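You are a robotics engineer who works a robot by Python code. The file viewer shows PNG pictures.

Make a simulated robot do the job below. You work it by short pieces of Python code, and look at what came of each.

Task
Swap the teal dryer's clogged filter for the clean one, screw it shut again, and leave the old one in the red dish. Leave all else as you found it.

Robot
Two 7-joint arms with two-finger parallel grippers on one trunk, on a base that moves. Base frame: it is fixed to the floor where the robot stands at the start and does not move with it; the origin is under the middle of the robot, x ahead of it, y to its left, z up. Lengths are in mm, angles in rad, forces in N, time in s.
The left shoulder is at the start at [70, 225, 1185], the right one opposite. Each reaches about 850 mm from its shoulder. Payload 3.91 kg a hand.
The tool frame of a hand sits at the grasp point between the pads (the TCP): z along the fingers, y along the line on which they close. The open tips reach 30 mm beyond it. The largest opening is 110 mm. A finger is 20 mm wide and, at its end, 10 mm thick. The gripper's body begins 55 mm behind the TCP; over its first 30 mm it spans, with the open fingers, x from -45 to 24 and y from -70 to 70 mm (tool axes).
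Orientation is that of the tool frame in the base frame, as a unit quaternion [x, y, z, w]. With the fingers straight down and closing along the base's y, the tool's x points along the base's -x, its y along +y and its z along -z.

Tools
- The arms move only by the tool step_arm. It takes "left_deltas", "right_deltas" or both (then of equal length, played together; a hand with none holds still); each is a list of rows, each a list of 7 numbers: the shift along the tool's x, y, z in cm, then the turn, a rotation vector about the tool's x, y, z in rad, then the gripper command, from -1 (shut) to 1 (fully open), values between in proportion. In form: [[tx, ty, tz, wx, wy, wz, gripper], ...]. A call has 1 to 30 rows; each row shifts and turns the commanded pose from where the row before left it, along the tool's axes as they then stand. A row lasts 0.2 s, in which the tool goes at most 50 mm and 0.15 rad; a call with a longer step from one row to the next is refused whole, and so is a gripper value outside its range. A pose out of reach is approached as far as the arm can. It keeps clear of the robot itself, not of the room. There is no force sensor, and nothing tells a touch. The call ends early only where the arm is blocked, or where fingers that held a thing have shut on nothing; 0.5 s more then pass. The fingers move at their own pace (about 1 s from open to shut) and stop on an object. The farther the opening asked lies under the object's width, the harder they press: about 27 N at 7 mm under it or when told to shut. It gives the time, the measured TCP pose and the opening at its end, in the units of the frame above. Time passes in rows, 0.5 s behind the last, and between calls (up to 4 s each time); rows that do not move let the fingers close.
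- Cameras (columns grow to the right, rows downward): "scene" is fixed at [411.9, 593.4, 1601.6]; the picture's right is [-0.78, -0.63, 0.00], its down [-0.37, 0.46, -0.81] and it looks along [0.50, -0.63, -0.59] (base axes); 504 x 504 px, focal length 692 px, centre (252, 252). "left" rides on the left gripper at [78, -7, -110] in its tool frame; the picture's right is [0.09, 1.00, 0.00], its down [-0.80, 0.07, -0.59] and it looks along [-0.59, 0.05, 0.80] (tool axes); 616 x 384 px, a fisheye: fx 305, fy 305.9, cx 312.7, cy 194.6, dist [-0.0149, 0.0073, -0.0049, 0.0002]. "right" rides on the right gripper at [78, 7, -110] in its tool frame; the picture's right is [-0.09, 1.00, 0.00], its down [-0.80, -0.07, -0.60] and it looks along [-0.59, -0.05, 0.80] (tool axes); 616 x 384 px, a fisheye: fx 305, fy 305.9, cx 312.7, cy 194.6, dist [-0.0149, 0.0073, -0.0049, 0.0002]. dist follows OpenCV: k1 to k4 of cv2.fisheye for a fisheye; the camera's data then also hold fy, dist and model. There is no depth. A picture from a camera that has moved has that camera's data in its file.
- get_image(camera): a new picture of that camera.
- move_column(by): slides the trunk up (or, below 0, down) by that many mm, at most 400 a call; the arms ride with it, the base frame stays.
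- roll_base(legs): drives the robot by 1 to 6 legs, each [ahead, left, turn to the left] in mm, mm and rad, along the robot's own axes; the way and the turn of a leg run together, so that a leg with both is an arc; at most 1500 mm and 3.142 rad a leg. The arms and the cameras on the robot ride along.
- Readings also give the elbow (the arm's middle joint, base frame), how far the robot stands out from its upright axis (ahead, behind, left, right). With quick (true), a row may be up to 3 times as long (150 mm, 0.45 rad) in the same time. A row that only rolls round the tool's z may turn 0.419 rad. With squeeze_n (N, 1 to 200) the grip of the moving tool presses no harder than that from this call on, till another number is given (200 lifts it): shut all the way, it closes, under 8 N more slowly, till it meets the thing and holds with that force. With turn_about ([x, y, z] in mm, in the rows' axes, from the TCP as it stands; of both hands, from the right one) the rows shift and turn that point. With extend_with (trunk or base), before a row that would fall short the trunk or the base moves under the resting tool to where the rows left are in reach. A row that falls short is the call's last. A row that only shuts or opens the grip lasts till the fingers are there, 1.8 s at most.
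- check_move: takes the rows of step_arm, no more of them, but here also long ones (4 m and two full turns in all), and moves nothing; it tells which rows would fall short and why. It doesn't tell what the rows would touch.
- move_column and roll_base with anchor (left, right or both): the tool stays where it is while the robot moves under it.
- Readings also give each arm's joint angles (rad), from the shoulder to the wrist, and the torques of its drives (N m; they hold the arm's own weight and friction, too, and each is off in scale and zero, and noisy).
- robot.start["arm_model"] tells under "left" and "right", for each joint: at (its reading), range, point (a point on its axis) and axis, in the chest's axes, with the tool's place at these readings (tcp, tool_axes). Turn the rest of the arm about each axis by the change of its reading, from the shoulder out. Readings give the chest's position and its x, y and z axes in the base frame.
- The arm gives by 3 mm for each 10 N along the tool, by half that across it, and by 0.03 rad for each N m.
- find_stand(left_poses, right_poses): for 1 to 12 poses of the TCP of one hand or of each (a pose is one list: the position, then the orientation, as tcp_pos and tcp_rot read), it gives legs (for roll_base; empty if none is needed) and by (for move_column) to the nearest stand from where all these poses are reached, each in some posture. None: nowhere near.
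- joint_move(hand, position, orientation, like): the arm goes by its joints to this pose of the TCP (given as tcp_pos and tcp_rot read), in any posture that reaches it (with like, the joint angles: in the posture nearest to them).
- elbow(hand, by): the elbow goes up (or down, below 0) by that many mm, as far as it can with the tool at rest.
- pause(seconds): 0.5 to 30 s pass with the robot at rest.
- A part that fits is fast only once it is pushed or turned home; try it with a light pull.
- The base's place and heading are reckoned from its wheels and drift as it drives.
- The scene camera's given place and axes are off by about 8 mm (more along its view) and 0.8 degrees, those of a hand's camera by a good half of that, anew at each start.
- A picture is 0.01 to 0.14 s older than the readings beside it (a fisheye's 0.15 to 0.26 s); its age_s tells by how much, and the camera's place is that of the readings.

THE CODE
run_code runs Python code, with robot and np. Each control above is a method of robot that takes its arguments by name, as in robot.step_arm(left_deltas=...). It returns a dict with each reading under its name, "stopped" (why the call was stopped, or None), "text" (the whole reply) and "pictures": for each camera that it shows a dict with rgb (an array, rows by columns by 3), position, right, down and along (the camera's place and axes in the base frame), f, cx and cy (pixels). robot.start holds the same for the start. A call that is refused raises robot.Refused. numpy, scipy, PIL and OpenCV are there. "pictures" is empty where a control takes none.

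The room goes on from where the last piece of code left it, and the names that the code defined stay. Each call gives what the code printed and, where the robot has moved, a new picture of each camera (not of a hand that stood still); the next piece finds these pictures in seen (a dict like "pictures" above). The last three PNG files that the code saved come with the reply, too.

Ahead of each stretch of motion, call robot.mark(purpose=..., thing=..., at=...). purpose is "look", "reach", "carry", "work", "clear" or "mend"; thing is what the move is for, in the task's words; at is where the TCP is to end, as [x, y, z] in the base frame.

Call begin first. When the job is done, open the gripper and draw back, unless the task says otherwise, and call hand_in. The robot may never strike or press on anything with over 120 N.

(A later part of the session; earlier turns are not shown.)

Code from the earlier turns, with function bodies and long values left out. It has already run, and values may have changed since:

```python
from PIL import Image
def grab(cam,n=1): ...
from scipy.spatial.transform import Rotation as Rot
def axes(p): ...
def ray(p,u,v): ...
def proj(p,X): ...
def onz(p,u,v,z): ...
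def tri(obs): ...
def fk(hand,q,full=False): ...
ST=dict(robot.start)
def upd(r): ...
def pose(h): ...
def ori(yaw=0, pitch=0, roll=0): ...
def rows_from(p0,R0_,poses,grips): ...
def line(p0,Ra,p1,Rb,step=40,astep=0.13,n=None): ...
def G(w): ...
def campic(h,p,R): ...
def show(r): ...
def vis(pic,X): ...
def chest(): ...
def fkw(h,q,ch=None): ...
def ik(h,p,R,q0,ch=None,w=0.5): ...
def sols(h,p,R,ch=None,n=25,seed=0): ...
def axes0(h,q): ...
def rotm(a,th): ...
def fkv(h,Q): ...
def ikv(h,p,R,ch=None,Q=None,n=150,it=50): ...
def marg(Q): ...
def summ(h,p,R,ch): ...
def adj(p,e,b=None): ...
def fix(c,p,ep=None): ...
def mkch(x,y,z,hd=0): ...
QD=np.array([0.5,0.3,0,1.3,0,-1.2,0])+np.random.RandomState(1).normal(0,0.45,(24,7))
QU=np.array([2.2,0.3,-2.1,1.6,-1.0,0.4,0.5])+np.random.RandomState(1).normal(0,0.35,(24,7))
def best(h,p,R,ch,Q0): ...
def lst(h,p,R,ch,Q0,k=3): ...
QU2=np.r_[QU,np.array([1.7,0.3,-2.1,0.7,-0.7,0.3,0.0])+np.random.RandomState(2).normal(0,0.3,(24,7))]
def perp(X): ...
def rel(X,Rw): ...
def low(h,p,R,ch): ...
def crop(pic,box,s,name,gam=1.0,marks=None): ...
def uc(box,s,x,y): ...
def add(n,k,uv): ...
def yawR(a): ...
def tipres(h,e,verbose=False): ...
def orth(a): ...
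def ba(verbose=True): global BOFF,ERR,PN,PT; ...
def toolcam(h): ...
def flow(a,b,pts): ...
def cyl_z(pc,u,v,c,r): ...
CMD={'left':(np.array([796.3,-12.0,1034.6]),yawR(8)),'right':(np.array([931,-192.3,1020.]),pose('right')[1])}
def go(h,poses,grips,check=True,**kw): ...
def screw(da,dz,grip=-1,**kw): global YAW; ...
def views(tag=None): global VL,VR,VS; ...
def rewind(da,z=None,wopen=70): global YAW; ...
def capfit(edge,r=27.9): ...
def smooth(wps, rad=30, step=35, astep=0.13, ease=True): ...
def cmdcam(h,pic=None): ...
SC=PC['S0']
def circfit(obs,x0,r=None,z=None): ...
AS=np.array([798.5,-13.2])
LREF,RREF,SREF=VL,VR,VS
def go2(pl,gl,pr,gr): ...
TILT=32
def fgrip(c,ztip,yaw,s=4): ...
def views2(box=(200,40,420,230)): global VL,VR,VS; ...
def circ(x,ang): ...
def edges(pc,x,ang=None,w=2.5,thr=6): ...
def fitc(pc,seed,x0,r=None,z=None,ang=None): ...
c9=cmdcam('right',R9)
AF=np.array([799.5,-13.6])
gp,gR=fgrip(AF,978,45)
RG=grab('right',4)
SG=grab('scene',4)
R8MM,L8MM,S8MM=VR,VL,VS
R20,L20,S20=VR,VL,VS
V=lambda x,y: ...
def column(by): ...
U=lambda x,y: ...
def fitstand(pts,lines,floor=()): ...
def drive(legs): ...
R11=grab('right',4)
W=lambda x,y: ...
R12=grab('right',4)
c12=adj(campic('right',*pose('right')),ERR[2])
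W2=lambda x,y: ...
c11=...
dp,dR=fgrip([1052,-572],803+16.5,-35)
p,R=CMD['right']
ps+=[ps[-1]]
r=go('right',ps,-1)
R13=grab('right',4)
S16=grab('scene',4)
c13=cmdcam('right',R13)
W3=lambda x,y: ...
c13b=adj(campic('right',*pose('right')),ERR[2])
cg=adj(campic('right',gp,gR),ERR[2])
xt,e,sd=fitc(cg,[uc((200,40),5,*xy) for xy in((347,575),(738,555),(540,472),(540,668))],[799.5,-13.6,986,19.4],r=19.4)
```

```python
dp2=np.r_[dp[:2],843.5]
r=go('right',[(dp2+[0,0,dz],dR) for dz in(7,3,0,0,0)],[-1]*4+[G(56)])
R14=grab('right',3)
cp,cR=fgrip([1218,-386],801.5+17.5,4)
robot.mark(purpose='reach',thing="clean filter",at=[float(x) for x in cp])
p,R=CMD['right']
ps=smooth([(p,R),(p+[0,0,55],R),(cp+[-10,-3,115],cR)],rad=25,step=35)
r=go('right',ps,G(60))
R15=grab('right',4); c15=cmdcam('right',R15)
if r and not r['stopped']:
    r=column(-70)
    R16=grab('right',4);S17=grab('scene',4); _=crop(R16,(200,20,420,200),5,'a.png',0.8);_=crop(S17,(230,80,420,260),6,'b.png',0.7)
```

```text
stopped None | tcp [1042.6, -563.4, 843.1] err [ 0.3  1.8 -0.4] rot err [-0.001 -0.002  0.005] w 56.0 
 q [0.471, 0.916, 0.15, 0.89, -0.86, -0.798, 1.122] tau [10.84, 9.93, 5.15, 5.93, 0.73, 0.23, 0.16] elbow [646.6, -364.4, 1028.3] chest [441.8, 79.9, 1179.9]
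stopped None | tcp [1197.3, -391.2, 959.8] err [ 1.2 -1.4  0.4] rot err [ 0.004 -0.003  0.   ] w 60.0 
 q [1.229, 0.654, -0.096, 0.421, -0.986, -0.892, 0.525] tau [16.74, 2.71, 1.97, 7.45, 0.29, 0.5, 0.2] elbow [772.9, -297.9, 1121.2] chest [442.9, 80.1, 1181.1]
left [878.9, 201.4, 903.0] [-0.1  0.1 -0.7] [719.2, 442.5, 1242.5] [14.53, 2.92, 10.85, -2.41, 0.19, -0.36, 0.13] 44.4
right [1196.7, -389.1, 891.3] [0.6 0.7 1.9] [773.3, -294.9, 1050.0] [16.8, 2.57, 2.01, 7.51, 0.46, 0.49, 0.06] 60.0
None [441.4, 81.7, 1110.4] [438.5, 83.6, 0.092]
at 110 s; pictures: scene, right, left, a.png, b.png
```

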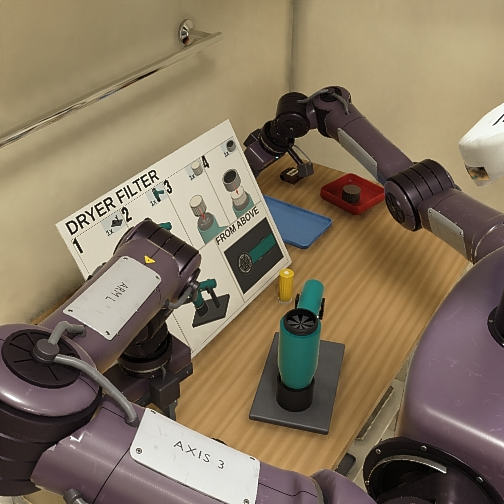

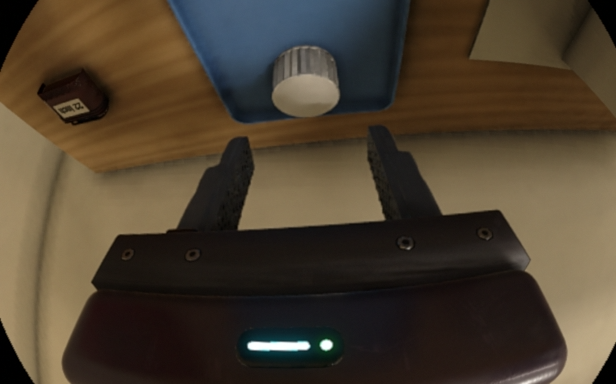

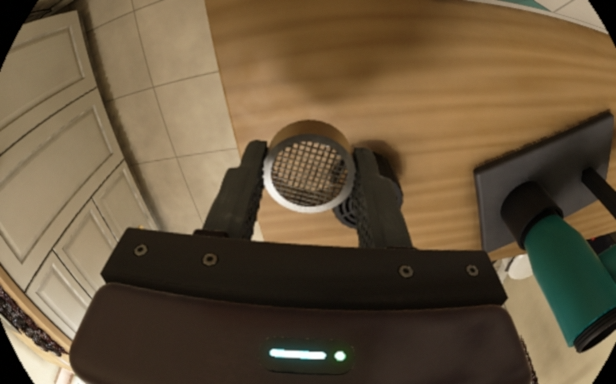

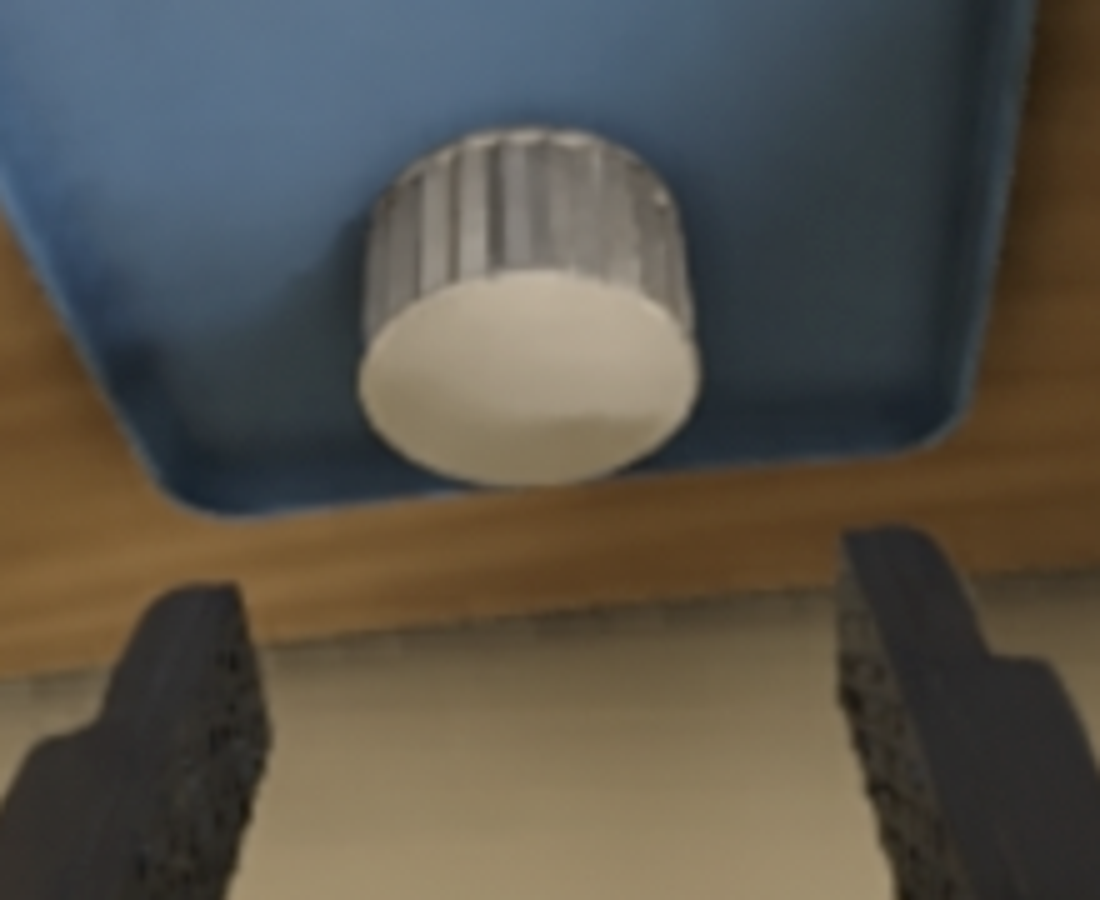

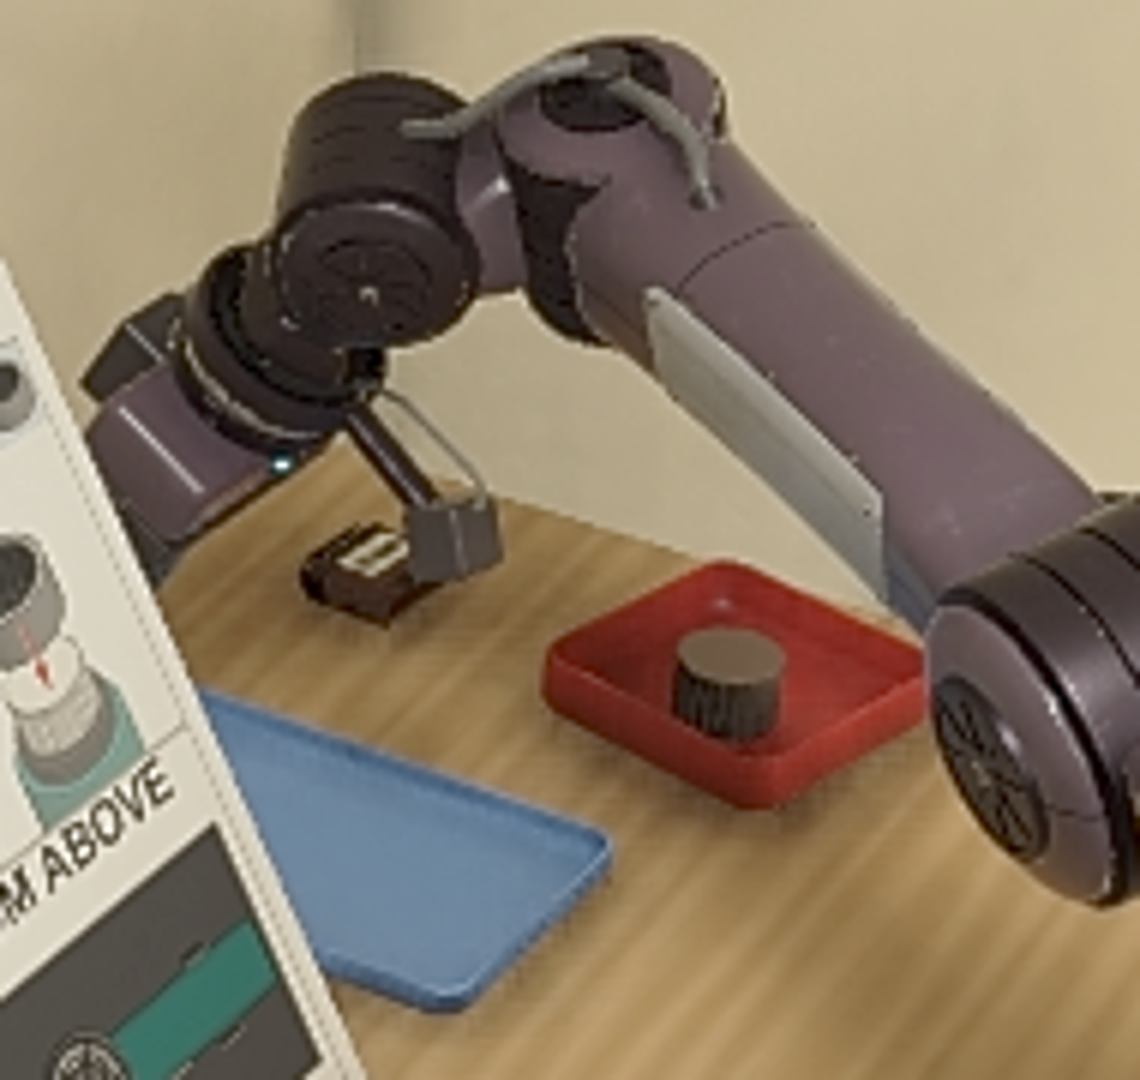

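```python
c16=cmdcam('right',R16)
xf,e16,sd=fitc(c16,[uc((200,20),5,*xy) for xy in((358,385),(700,372),(530,267),(530,487))],[1218,-386,826,19.4],r=19.4); print(xf,sd,'bottom',cyl_z(c16,*uc((200,20),5,525,125),xf[:2],19.4))
x15,e15,sd=fitc(c15,None,xf,r=19.4); print(x15,sd,len(e15))
x13,e13,sd=fitc(c13,None,[1219,-387,826,19.4],z=826); print(x13,sd,len(e13))
print(circfit([(c16,e16),(c15,e15)],xf)[0],circfit([(c16,e16),(c15,e15),(c13,e13)],xf)[0],circfit([(c16,e16)],xf,r=19.6)[0])
```

```text
[1212.54 -389.08  829.8    19.4 ] 0.191662969499982 bottom 805.6947731955114
[1212.25 -388.54  831.21   19.4 ] 0.201514465899301 48
[1220.35 -386.67  826.     21.21] 0.5330077130982461 35
[1214.58 -388.77  828.09   19.71] [1215.01 -388.9   827.68   20.03] [1213.94 -389.06  828.63   19.6 ]
at 110 s; pictures: none, as the robot has not moved
```

```python
cp=np.array([1202.0,-389.8,847.6]); p,R=CMD['right']
robot.mark(purpose='reach',thing="clean filter",at=[float(x) for x in cp])
ps=smooth([(p,R),(cp+[0,0,15],R),(cp,R)],rad=12,step=20); n=len(ps); ps+=[ps[-1]]*3
r=go('right',ps,[G(57)]*(n+1)+[-1,-1])
R17=grab('right',4)
cg['rgb']=R17['rgb']; xn,e,sd=fitc(cg,None,xt,r=19.4); print('in hand',xn,sd,'old',xt)
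robot.mark(purpose='carry',thing="clean filter (into the teal dryer)",at=[float(x) for x in gp])
ps=smooth([(cp,R),(cp+[0,0,45],R),([1060,-410,960],R),([1000,-400,1060],ori(5,TILT))],rad=[30,50])
print(len(ps)); ps=[q for q in ps if q[0][0]>=1075]
r=go('right',ps,-1)
R18=grab('right',4); _=crop(R18,(200,40,420,230),5,'a.png',0.8)
```

```text
stopped None | tcp [1201.7, -389.3, 846.9] err [-0.3  0.5 -0.7] rot err [ 0.005  0.001 -0.   ] w 38.1 
 q [1.218, 0.628, -0.133, 0.316, -0.869, -0.803, 0.421] tau [17.27, 3.04, 1.84, 7.56, 0.28, 0.43, 0.14] elbow [775.4, -288.6, 1044.5] chest [441.6, 81.7, 1110.4]
in hand [799.53 -14.08 985.57  19.4 ] 0.46963037162263394 old [799.19 -14.39 985.76  19.4 ]
11
stopped None | tcp [1083.5, -405.9, 953.5] err [0.7 0.3 2.2] rot err [-0.     0.001  0.001] w 38.1 
 q [1.058, 1.107, -0.449, 1.117, -1.463, -0.414, 1.325] tau [12.31, 4.79, 7.2, 3.79, 0.97, 0.16, 0.23] elbow [680.2, -389.7, 1055.1] chest [442.3, 80.3, 1108.8]
at 116 s; pictures: scene, right, a.png
```

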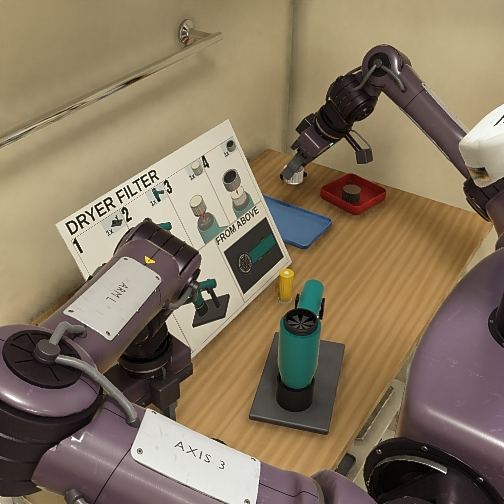

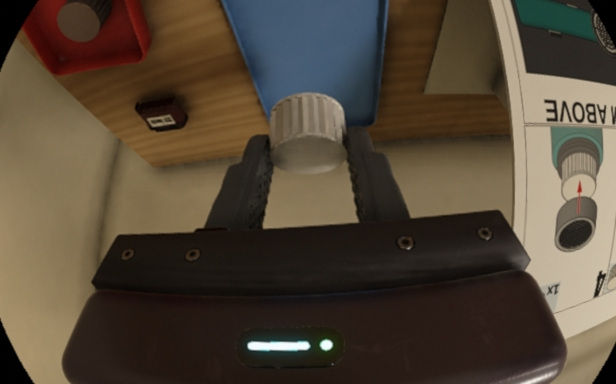

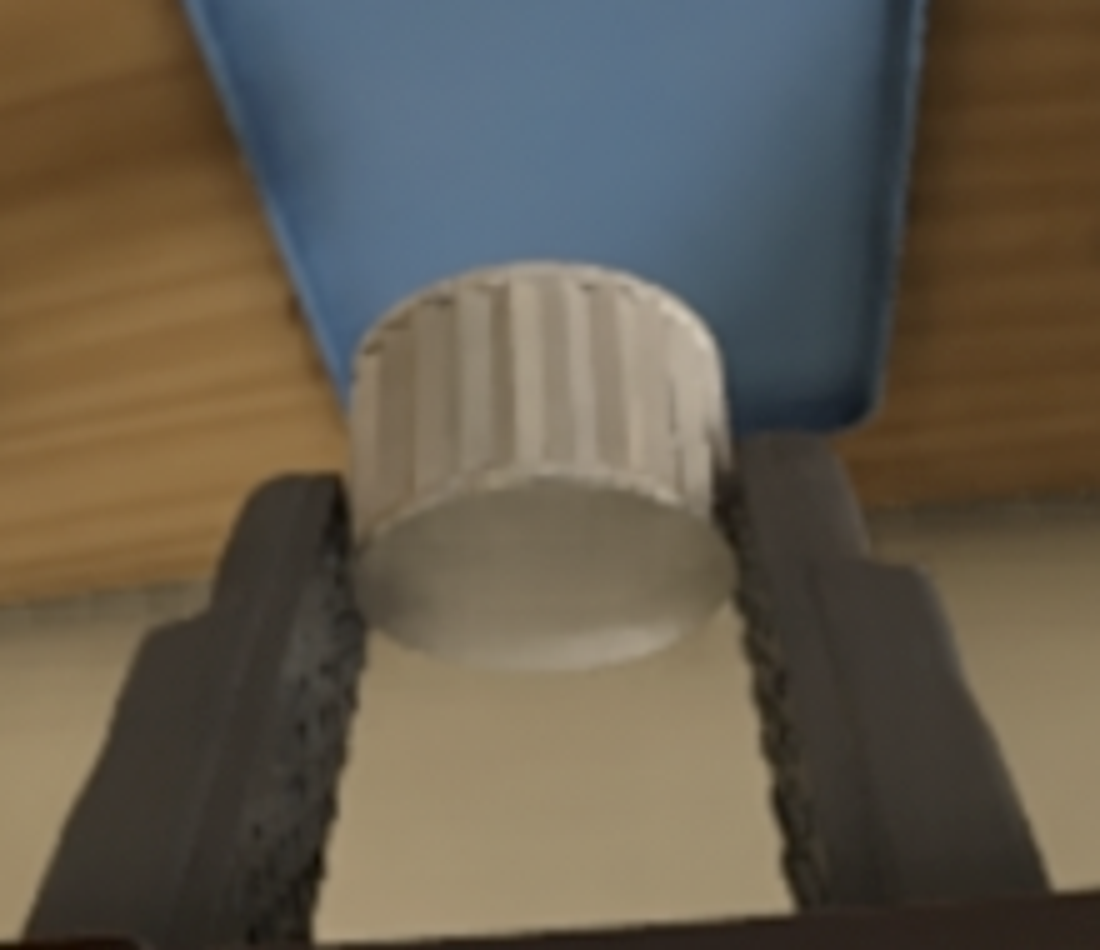

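```python
def leg_to(x,y,hd):
    b=np.array(ST['robot x, y, heading']); th=np.radians(hd)-b[2]
    d=Rot.from_rotvec([0,0,-(b[2]+th/2)]).apply([x-b[0],y-b[1],0])*((th/2)/np.sin(th/2) if abs(th)>1e-6 else 1)
    return [float(d[0]),float(d[1]),float(th)]
ch=mkch(350,225,1200,-15)
for nm,p_ in(('cap',[800,-12,997]),('above',[800,-12,1055]),('park',[820,160,840])): print(nm,best('left',p_,ori(128),ch,QU))
for y in(0,20,40): print(y,best('right',fgrip(AF,978,y)[0],ori(y,TILT),ch,QD),low('right',fgrip(AF,1010,y)[0],ori(y,TILT),ch))
lg=leg_to(350,225,-15); print(lg)
robot.mark(purpose='carry',thing="clean filter (into the teal dryer)",at=[float(x) for x in gp])
r=drive([lg])
```

```text
cap (0.15, array([ 2. , -0.3, -2. ,  1.1, -1.3,  0.6, -0.9]), array([ 709.,  265., 1303.]))
above (0.12, array([ 2.2, -0.3, -2.1,  1.1, -1.2,  0.8, -0.8]), array([ 679.,  265., 1354.]))
park (0.38, array([ 1.7,  0.3, -2.1,  1.6, -1.1,  0.1, -0.9]), array([ 774.,  412., 1234.]))
0 (0.15, array([ 0.2, -0.1, -0.2,  2.2, -0. , -1.9, -0. ]), array([433.,  -6., 909.])) (array([ 0.26, -0.08, -0.24,  2.24, -0.01, -1.96, -0.01]), array([460.,  -9., 917.]))
20 (0.15, array([-0.7,  2.4,  0.7,  2.2, -0.6, -0. ,  2.3]), array([ 472., -236., 1364.])) (array([ 1.34,  0.9 , -1.06,  2.11, -1.44, -0.25,  2.07]), array([ 492., -278., 1164.]))
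40 (0.28, array([-0.8,  2.3,  0.8,  2.1, -0.6,  0.2,  1.8]), array([ 460., -263., 1329.])) (array([ 1.21,  0.91, -0.91,  2.  , -1.44, -0.08,  1.61]), array([ 483., -278., 1143.]))
[-100.69600691244683, 134.08433821555536, -0.35379938779914943]
left [806.2, 182.0, 902.7] [ 0.4  2.7 -1. ] [-0.005  0.003 -0.004] [741.6, 464.8, 1240.4] [14.55, 1.85, 10.74, -2.72, -0.01, -0.07, 0.09] 44.4
right [788.4, -460.4, 951.7] [2.7 0.7 0.4] [-0.003  0.    -0.001] [416.0, -304.0, 1055.1] [13.08, 4.39, 6.83, 3.3, 0.97, 0.2, 0.06] 38.1
None [354.3, 217.7, 1109.6] [351.9   222.1    -0.263]
at 118 s; pictures: scene, right, left
```

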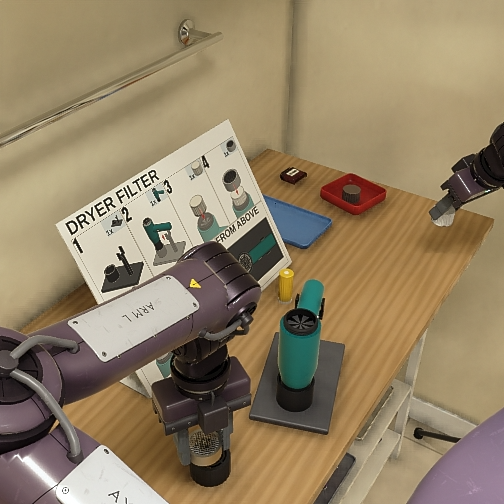

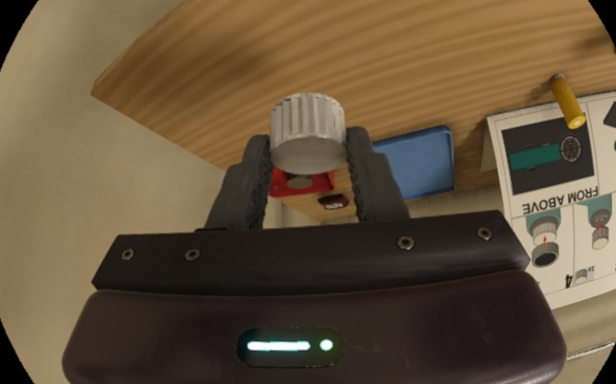

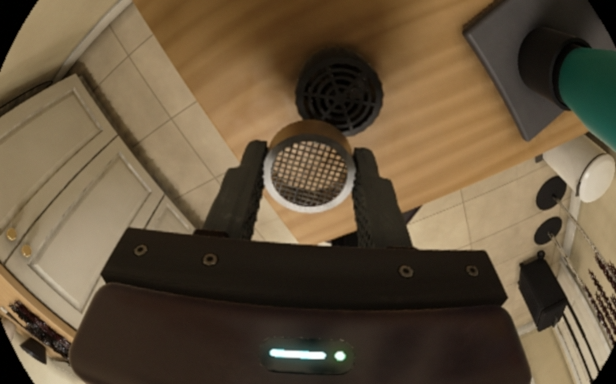

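```python
CMD['right']=(CMD['right'][0]+[1.8,.5,.5],CMD['right'][1]); CMD['left']=(CMD['left'][0]+[.3,1.8,-.7],CMD['left'][1])
R19=grab('right',3); c19=cmdcam('right',R19); L18=grab('left',3); cl=cmdcam('left',L18)
print('yel',onz(c19,576,121,860),PT['yel'],'cBR',onz(c19,486,116,803),'pB',onz(cl,527,142,809),PT['pB'],'pC',onz(cl,463,29,809),PT['pC'])
p,R=CMD['right']
for y in(15,30,45,60):
    tp,tR=fgrip(AF,978+28,y)
    ps=smooth([(p,R),([805,-240,1020],ori(y*.6,TILT)),(tp+[0,-40,8],tR),(tp,tR)],rad=[60,15],step=38)
    print(y,len(ps),robot.check_move(right_deltas=rows_from(p,R,ps+[(tp-[0,0,28],tR)],[-1]*31))['text'],best('right',tp,tR,None,np.r_[QD,QU2+[0,0,0,0,0,0,1.5]]))
for z in(1110,1200,1300):
    print(z,[best('left',p_,ori(128),mkch(352,222,z,-15),QU)[0] for p_ in([800,-12,997],[800,-12,1055],[820,160,840])])
```

```text
yel [ 955.035 -207.872  860.   ] [ 957.123 -200.071  860.982] cBR [1011.011 -298.694  803.   ] pB [728.236   7.055 809.   ] [726.582   5.939 809.157] pC [836.479  57.481 809.   ] [831.286  55.755 809.339]
15 15 every row is in reach (0.38, array([ 2.4,  0.8, -2. ,  2.1, -1.1,  0.2,  2.4]), array([ 455., -261., 1256.]))
30 14 every row is in reach (0.43, array([ 2.3,  0.9, -1.9,  2.1, -1. ,  0.3,  2.1]), array([ 447., -275., 1236.]))
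45 14 every row is in reach (0.51, array([ 2.3,  0.9, -2. ,  2. , -1. ,  0.4,  1.8]), array([ 443., -276., 1236.]))
60 15 every row is in reach (0.53, array([ 2.3,  0.9, -2. ,  1.9, -0.9,  0.6,  1.5]), array([ 453., -272., 1238.]))
1110 [0.12, 0.07, 0.38]
1200 [0.16, 0.13, 0.38]
1300 [0.14, 0.16, 0.35]
at 118 s; pictures: scene
```

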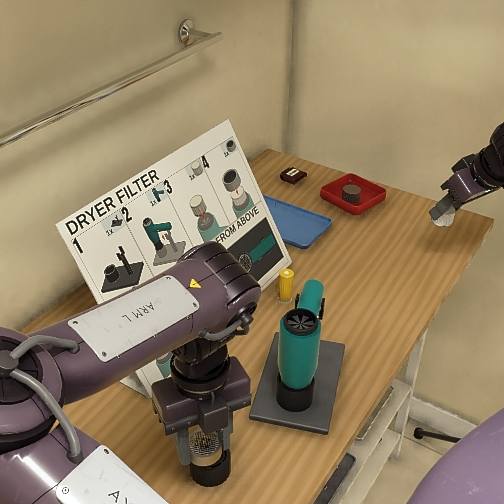

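```python
tp,tR=fgrip(AF+[2,-1],978+28,45)
ps=smooth([(p,R),([805,-240,1020],ori(27,TILT)),(tp+[0,-40,8],tR),(tp,tR)],rad=[60,15],step=32,astep=0.10); ps+=[ps[-1]]*2
r=go('right',ps,-1)
def views3():
    global VL,VR,VS
    VL=grab('left',4);VR=grab('right',4);VS=grab('scene',5)
    Image.fromarray(np.hstack([crop(R20,(240,30,380,190),5,None,0.7),crop(VR,(240,30,380,190),5,None,0.7)])).save('a.png')
    Image.fromarray(np.hstack([crop(S20,(262,275,339,352),10,None,0.7),crop(VS,(262,275,339,352),10,None,0.7)])).save('b.png')
views3()
```

```text
stopped None | tcp [792.5, -22.3, 1031.6] err [-0.6  0.7  0.2] rot err [ 0.002 -0.002  0.001] w 38.1 
 q [1.895, 0.963, -1.457, 1.97, -1.267, 0.3, 1.677] tau [11.58, -1.68, 8.5, -2.34, 1.0, 0.07, 0.1] elbow [468.6, -286.7, 1171.8] chest [354.2, 219.9, 1109.0]
at 123 s; pictures: scene, right, a.png, b.png
```

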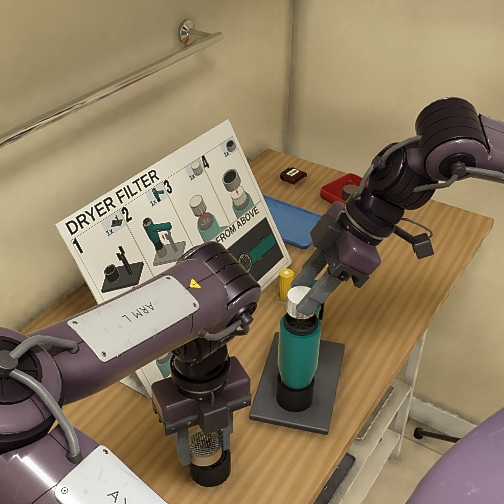

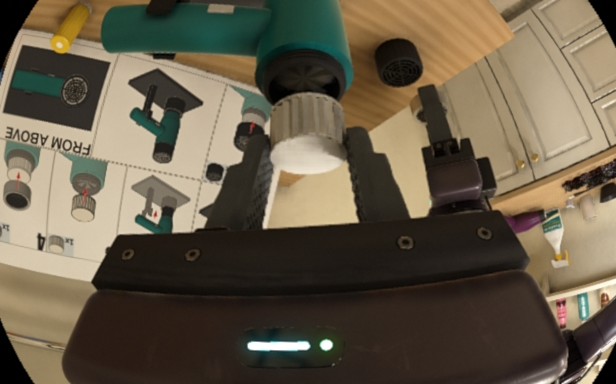

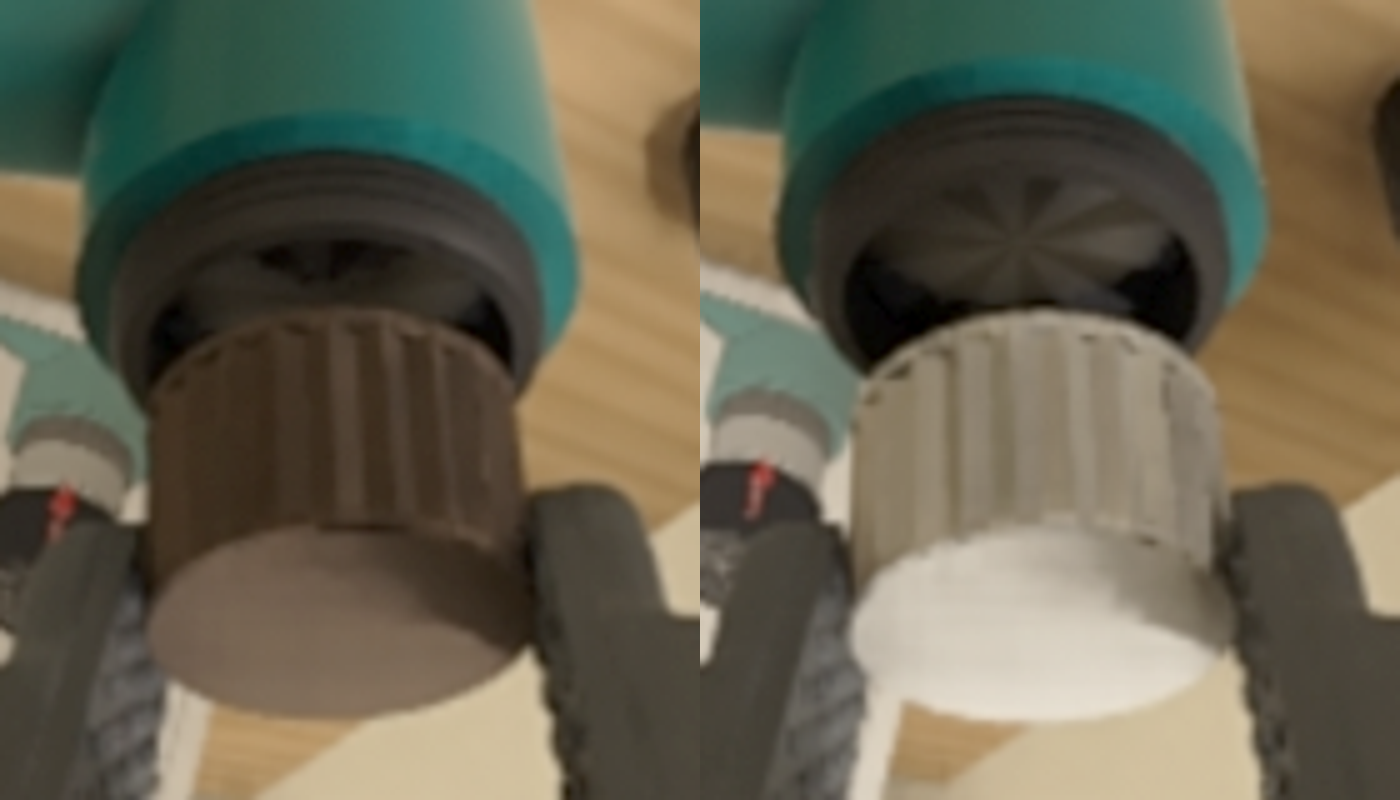

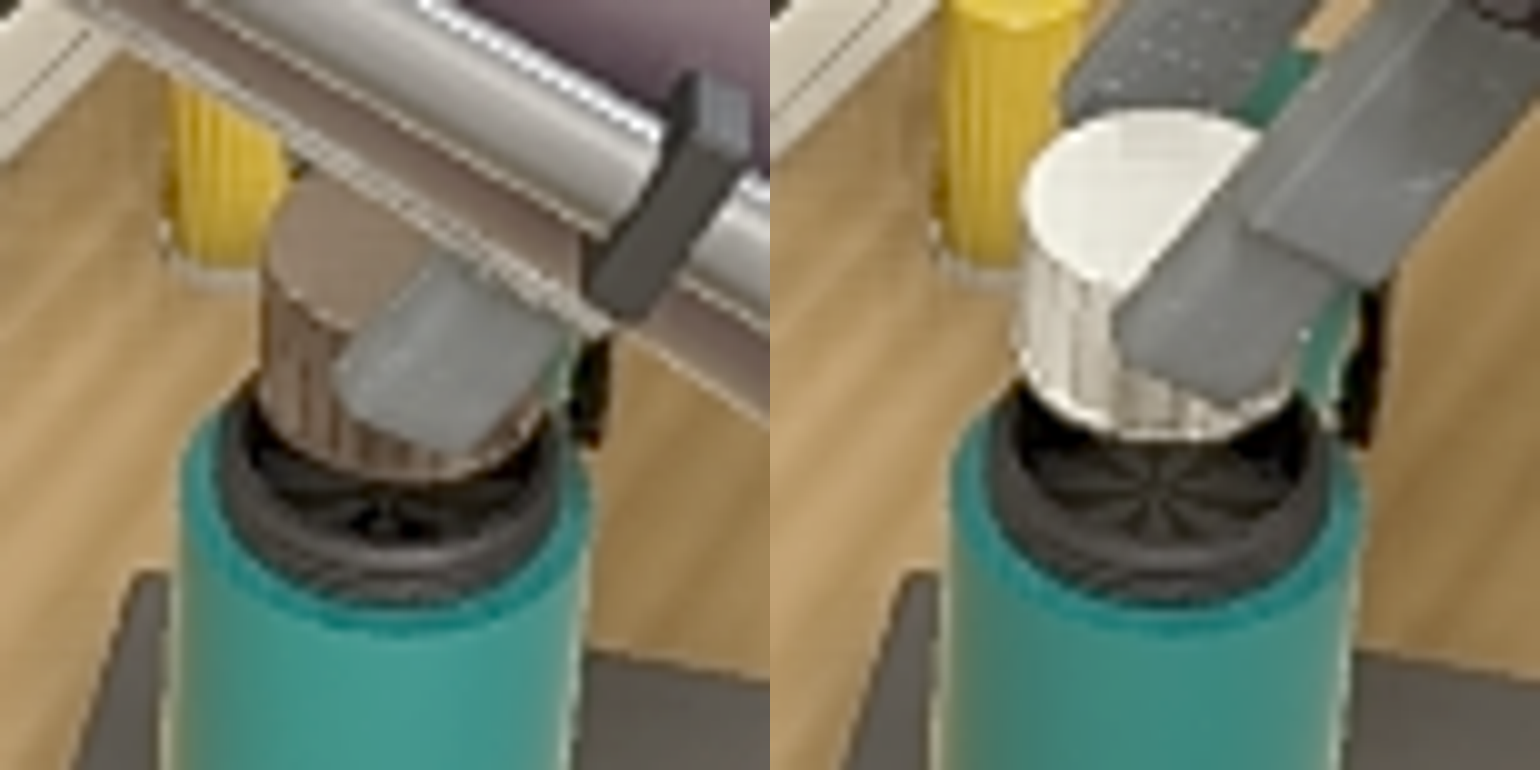

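```python
def rcam(p,R,pic): d=adj(campic('right',p,R),ERR[2]); d['rgb']=pic['rgb']; return d
ang=np.radians(225+np.arange(-110,111,5))
def neck(pc,x0):
    o=[]
    for r_,a in((23.7,np.radians(225+np.arange(-65,66,5))),(28.5,ang)):
        x,e,sd=fitc(pc,None,[x0[0],x0[1],x0[2],r_],r=r_,ang=a); x,e,sd=fitc(pc,None,x,r=r_,ang=a); o.append((x[:3],round(sd,2),len(e),circfit([(pc,e)],x,r=r_,z=959.7)[0][:2]))
    return o
for nm,pc in(('R20',rcam(gp+[0,0,20],gR,R20)),('R8',rcam(gp+[0,0,8],gR,R8MM)),('R9',c9),('now',rcam(*CMD['right'],VR))): print(nm,neck(pc,[800,-13.5,959.7]))
cn=rcam(*CMD['right'],VR); print(fitc(cn,None,xt+[2,-1,28,0],r=19.4)[0],CMD['right'][0]-gp)
print(flow(S20,VS,[(303,313)]),proj(SC,gp+[0,0,28-25])-proj(SC,gp+[0,0,20-25]))
```

```text
R20 [(array([800.78, -13.09, 960.54]), np.float64(0.15), 24, array([801.34, -12.58])), (array([799.48, -13.92, 961.86]), np.float64(0.21), 44, array([800.91, -12.7 ]))]
R8 [(array([799.65, -14.07, 961.25]), np.float64(0.1), 23, array([800.78, -13.02])), (array([799.32, -13.86, 961.13]), np.float64(0.23), 45, array([800.36, -12.96]))]
R9 [(array([801.5 , -12.63, 958.88]), np.float64(0.11), 25, array([800.96, -13.1 ])), (array([799.98, -13.75, 960.8 ]), np.float64(0.19), 42, array([800.69, -13.14]))]
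now [(array([803.2 , -14.54, 959.47]), np.float64(0.17), 25, array([803.06, -14.67])), (array([799.61, -16.53, 964.  ]), np.float64(0.28), 29, array([802.48, -14.61]))]
[ 802.37  -14.2  1013.15   19.4 ] [ 2. -1. 28.]
[[-10.015  -2.062]] [[ 0.392 -4.583]]
at 123 s; pictures: none, as the robot has not moved
```

```python
ip=gp+[1.9,-1.8,0]
robot.mark(purpose='carry',thing="clean filter (into the teal dryer)",at=[float(x) for x in ip])
r=go('right',[(ip+[0,0,dz],gR) for dz in(22,16,12,9,6,3,0,-1.5,-1.5)],-1)
VL=grab('left',4);VR=grab('right',4);VS=grab('scene',5)
Image.fromarray(np.hstack([crop(RG,(240,30,380,190),5,None,0.7),crop(VR,(240,30,380,190),5,None,0.7)])).save('a.png')
Image.fromarray(np.hstack([crop(SG,(262,275,339,352),10,None,0.7),crop(VS,(262,275,339,352),10,None,0.7)])).save('b.png')
```

```text
stopped None | tcp [791.6, -24.5, 1004.5] err [-1.4 -0.7  2.6] rot err [ 0.002 -0.002 -0.001] w 38.1 
 q [1.859, 0.99, -1.503, 2.0, -1.208, 0.255, 1.663] tau [10.32, -1.71, 6.8, -1.95, 0.4, 0.09, 0.09] elbow [463.8, -290.4, 1161.9] chest [354.7, 219.7, 1109.8]
at 125 s; pictures: scene, right, a.png, b.png
```

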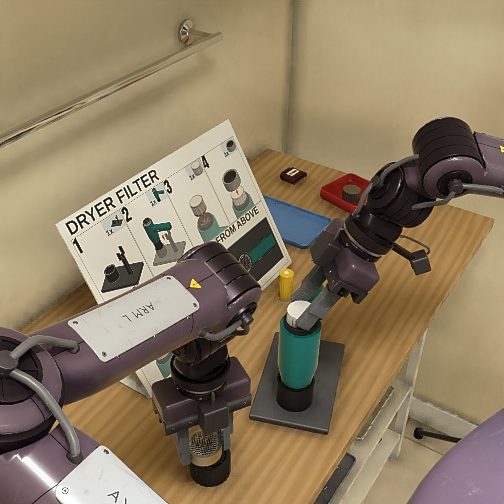

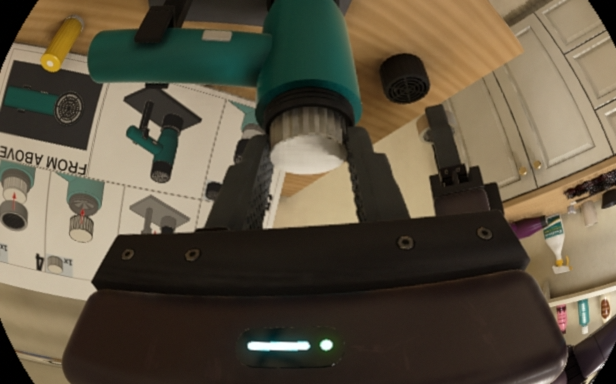

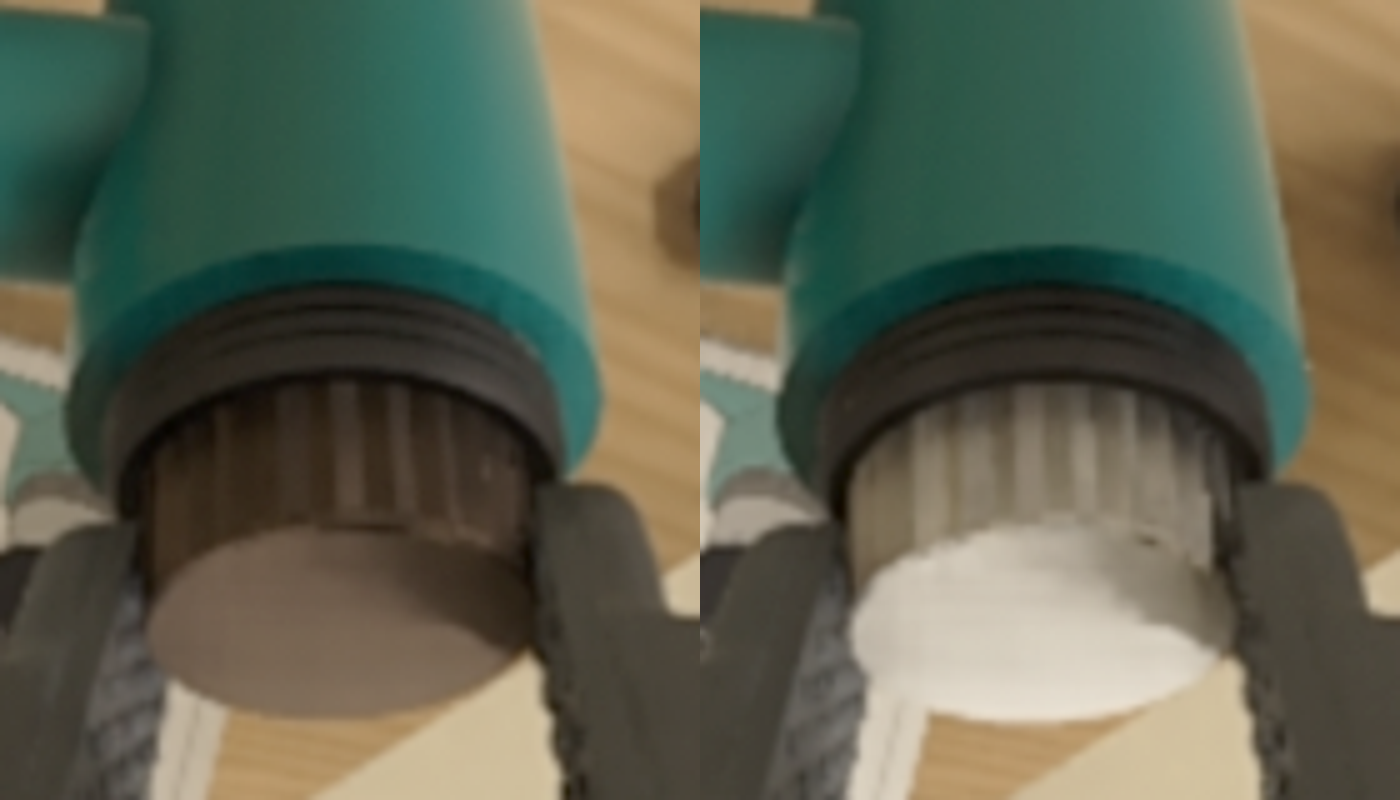

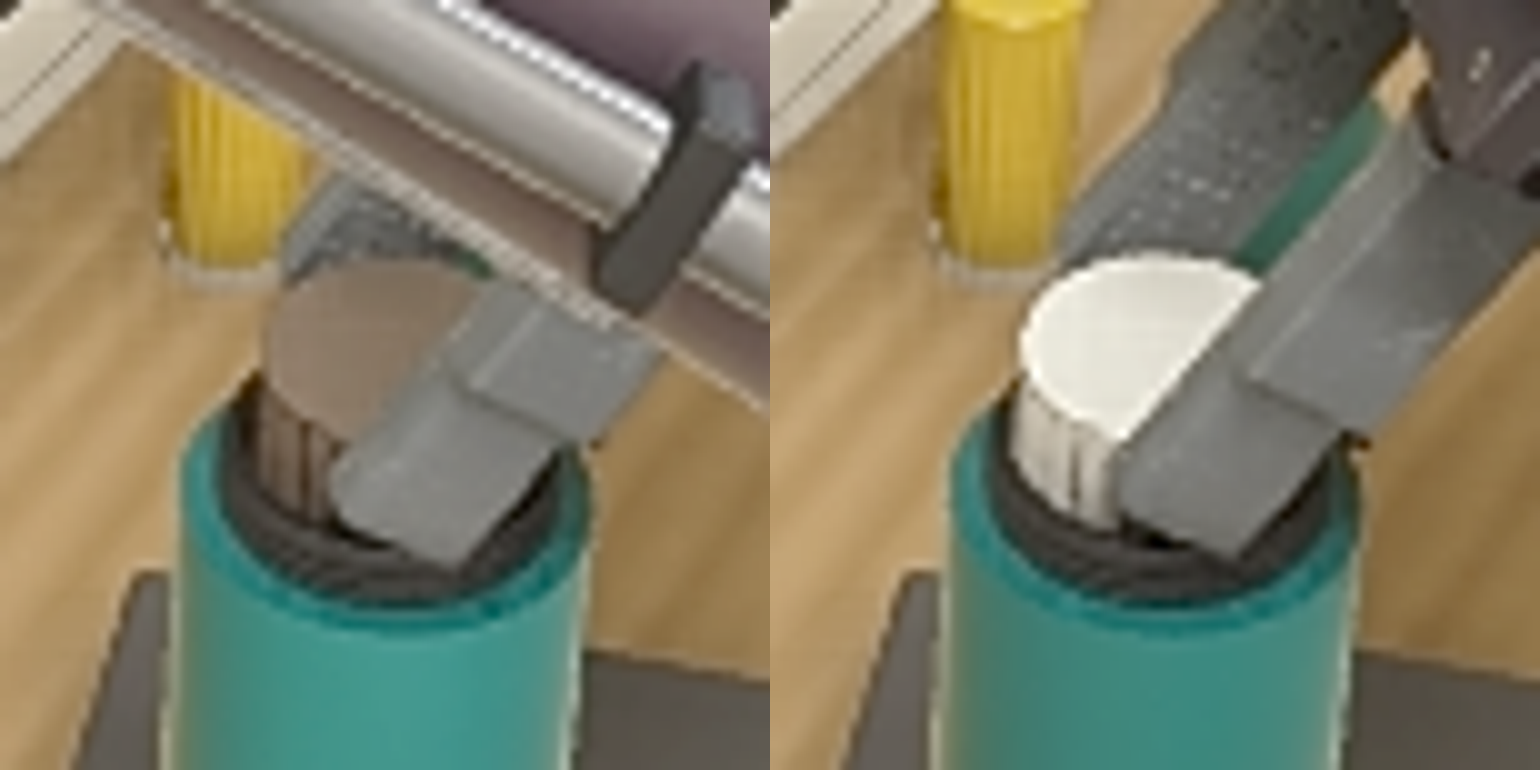

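```python
robot.mark(purpose='clear',thing="clean filter",at=[860,-195,1030])
p,R=CMD['right']
r=go('right',[(p,R),(p+[0,0,10],R),(p+[0,0,28],R)],G(60))
AS2=AS+[1.9,-1.5]
robot.mark(purpose='carry',thing="mesh sleeve (back over the clean filter)",at=[*map(float,AS2),1004])
p,R=CMD['right']; pr=smooth([(p,R),([860,-195,1030],ori(48,40))])
p,R=CMD['left']; pl=[(p,R)]*1+smooth([(p,R),([805,150,1044],yawR(138)),([*AS2,1038],yawR(128))],rad=60); pl+=[pl[-1]]*2
r=go2(pl,-1,pr,G(60))
VL=grab('left',4);VR=grab('right',4);VS=grab('scene',5)
Image.fromarray(np.hstack([crop(LREF,(240,40,380,220),5,None,0.7),crop(VL,(240,40,380,220),5,None,0.7)])).save('a.png')
Image.fromarray(np.hstack([crop(SREF,(262,265,339,352),9,None,0.7),crop(VS,(262,265,339,352),9,None,0.7)])).save('b.png')
_=crop(VR,(450,10,590,170),6,'c.png',0.7)
```

```text
stopped None | tcp [792.1, -24.1, 1030.1] err [-0.9 -0.3  0.2] rot err [ 0.002 -0.002 -0.001] w 60.0 
 q [1.897, 0.972, -1.468, 1.976, -1.257, 0.3, 1.676] tau [12.16, -1.81, 8.34, -2.5, 0.97, 0.06, 0.08] elbow [468.7, -289.7, 1171.4] chest [354.1, 220.7, 1110.0]
left hand would fall short: row 12 (row 12: the arm would meet the robot's body; short by 11.0 mm and 0.017 rad; no clear posture reaches the last pose from here; it does with the base 0.0 mm ahead and -100.0 to the left; it does with the tool turned by [-0.209, -0.157, 0.0] rad about the base axes; with extend_with the robot looks for a place from which the rows are in reach)
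at 126 s; pictures: scene, right, a.png, b.png, c.png
```

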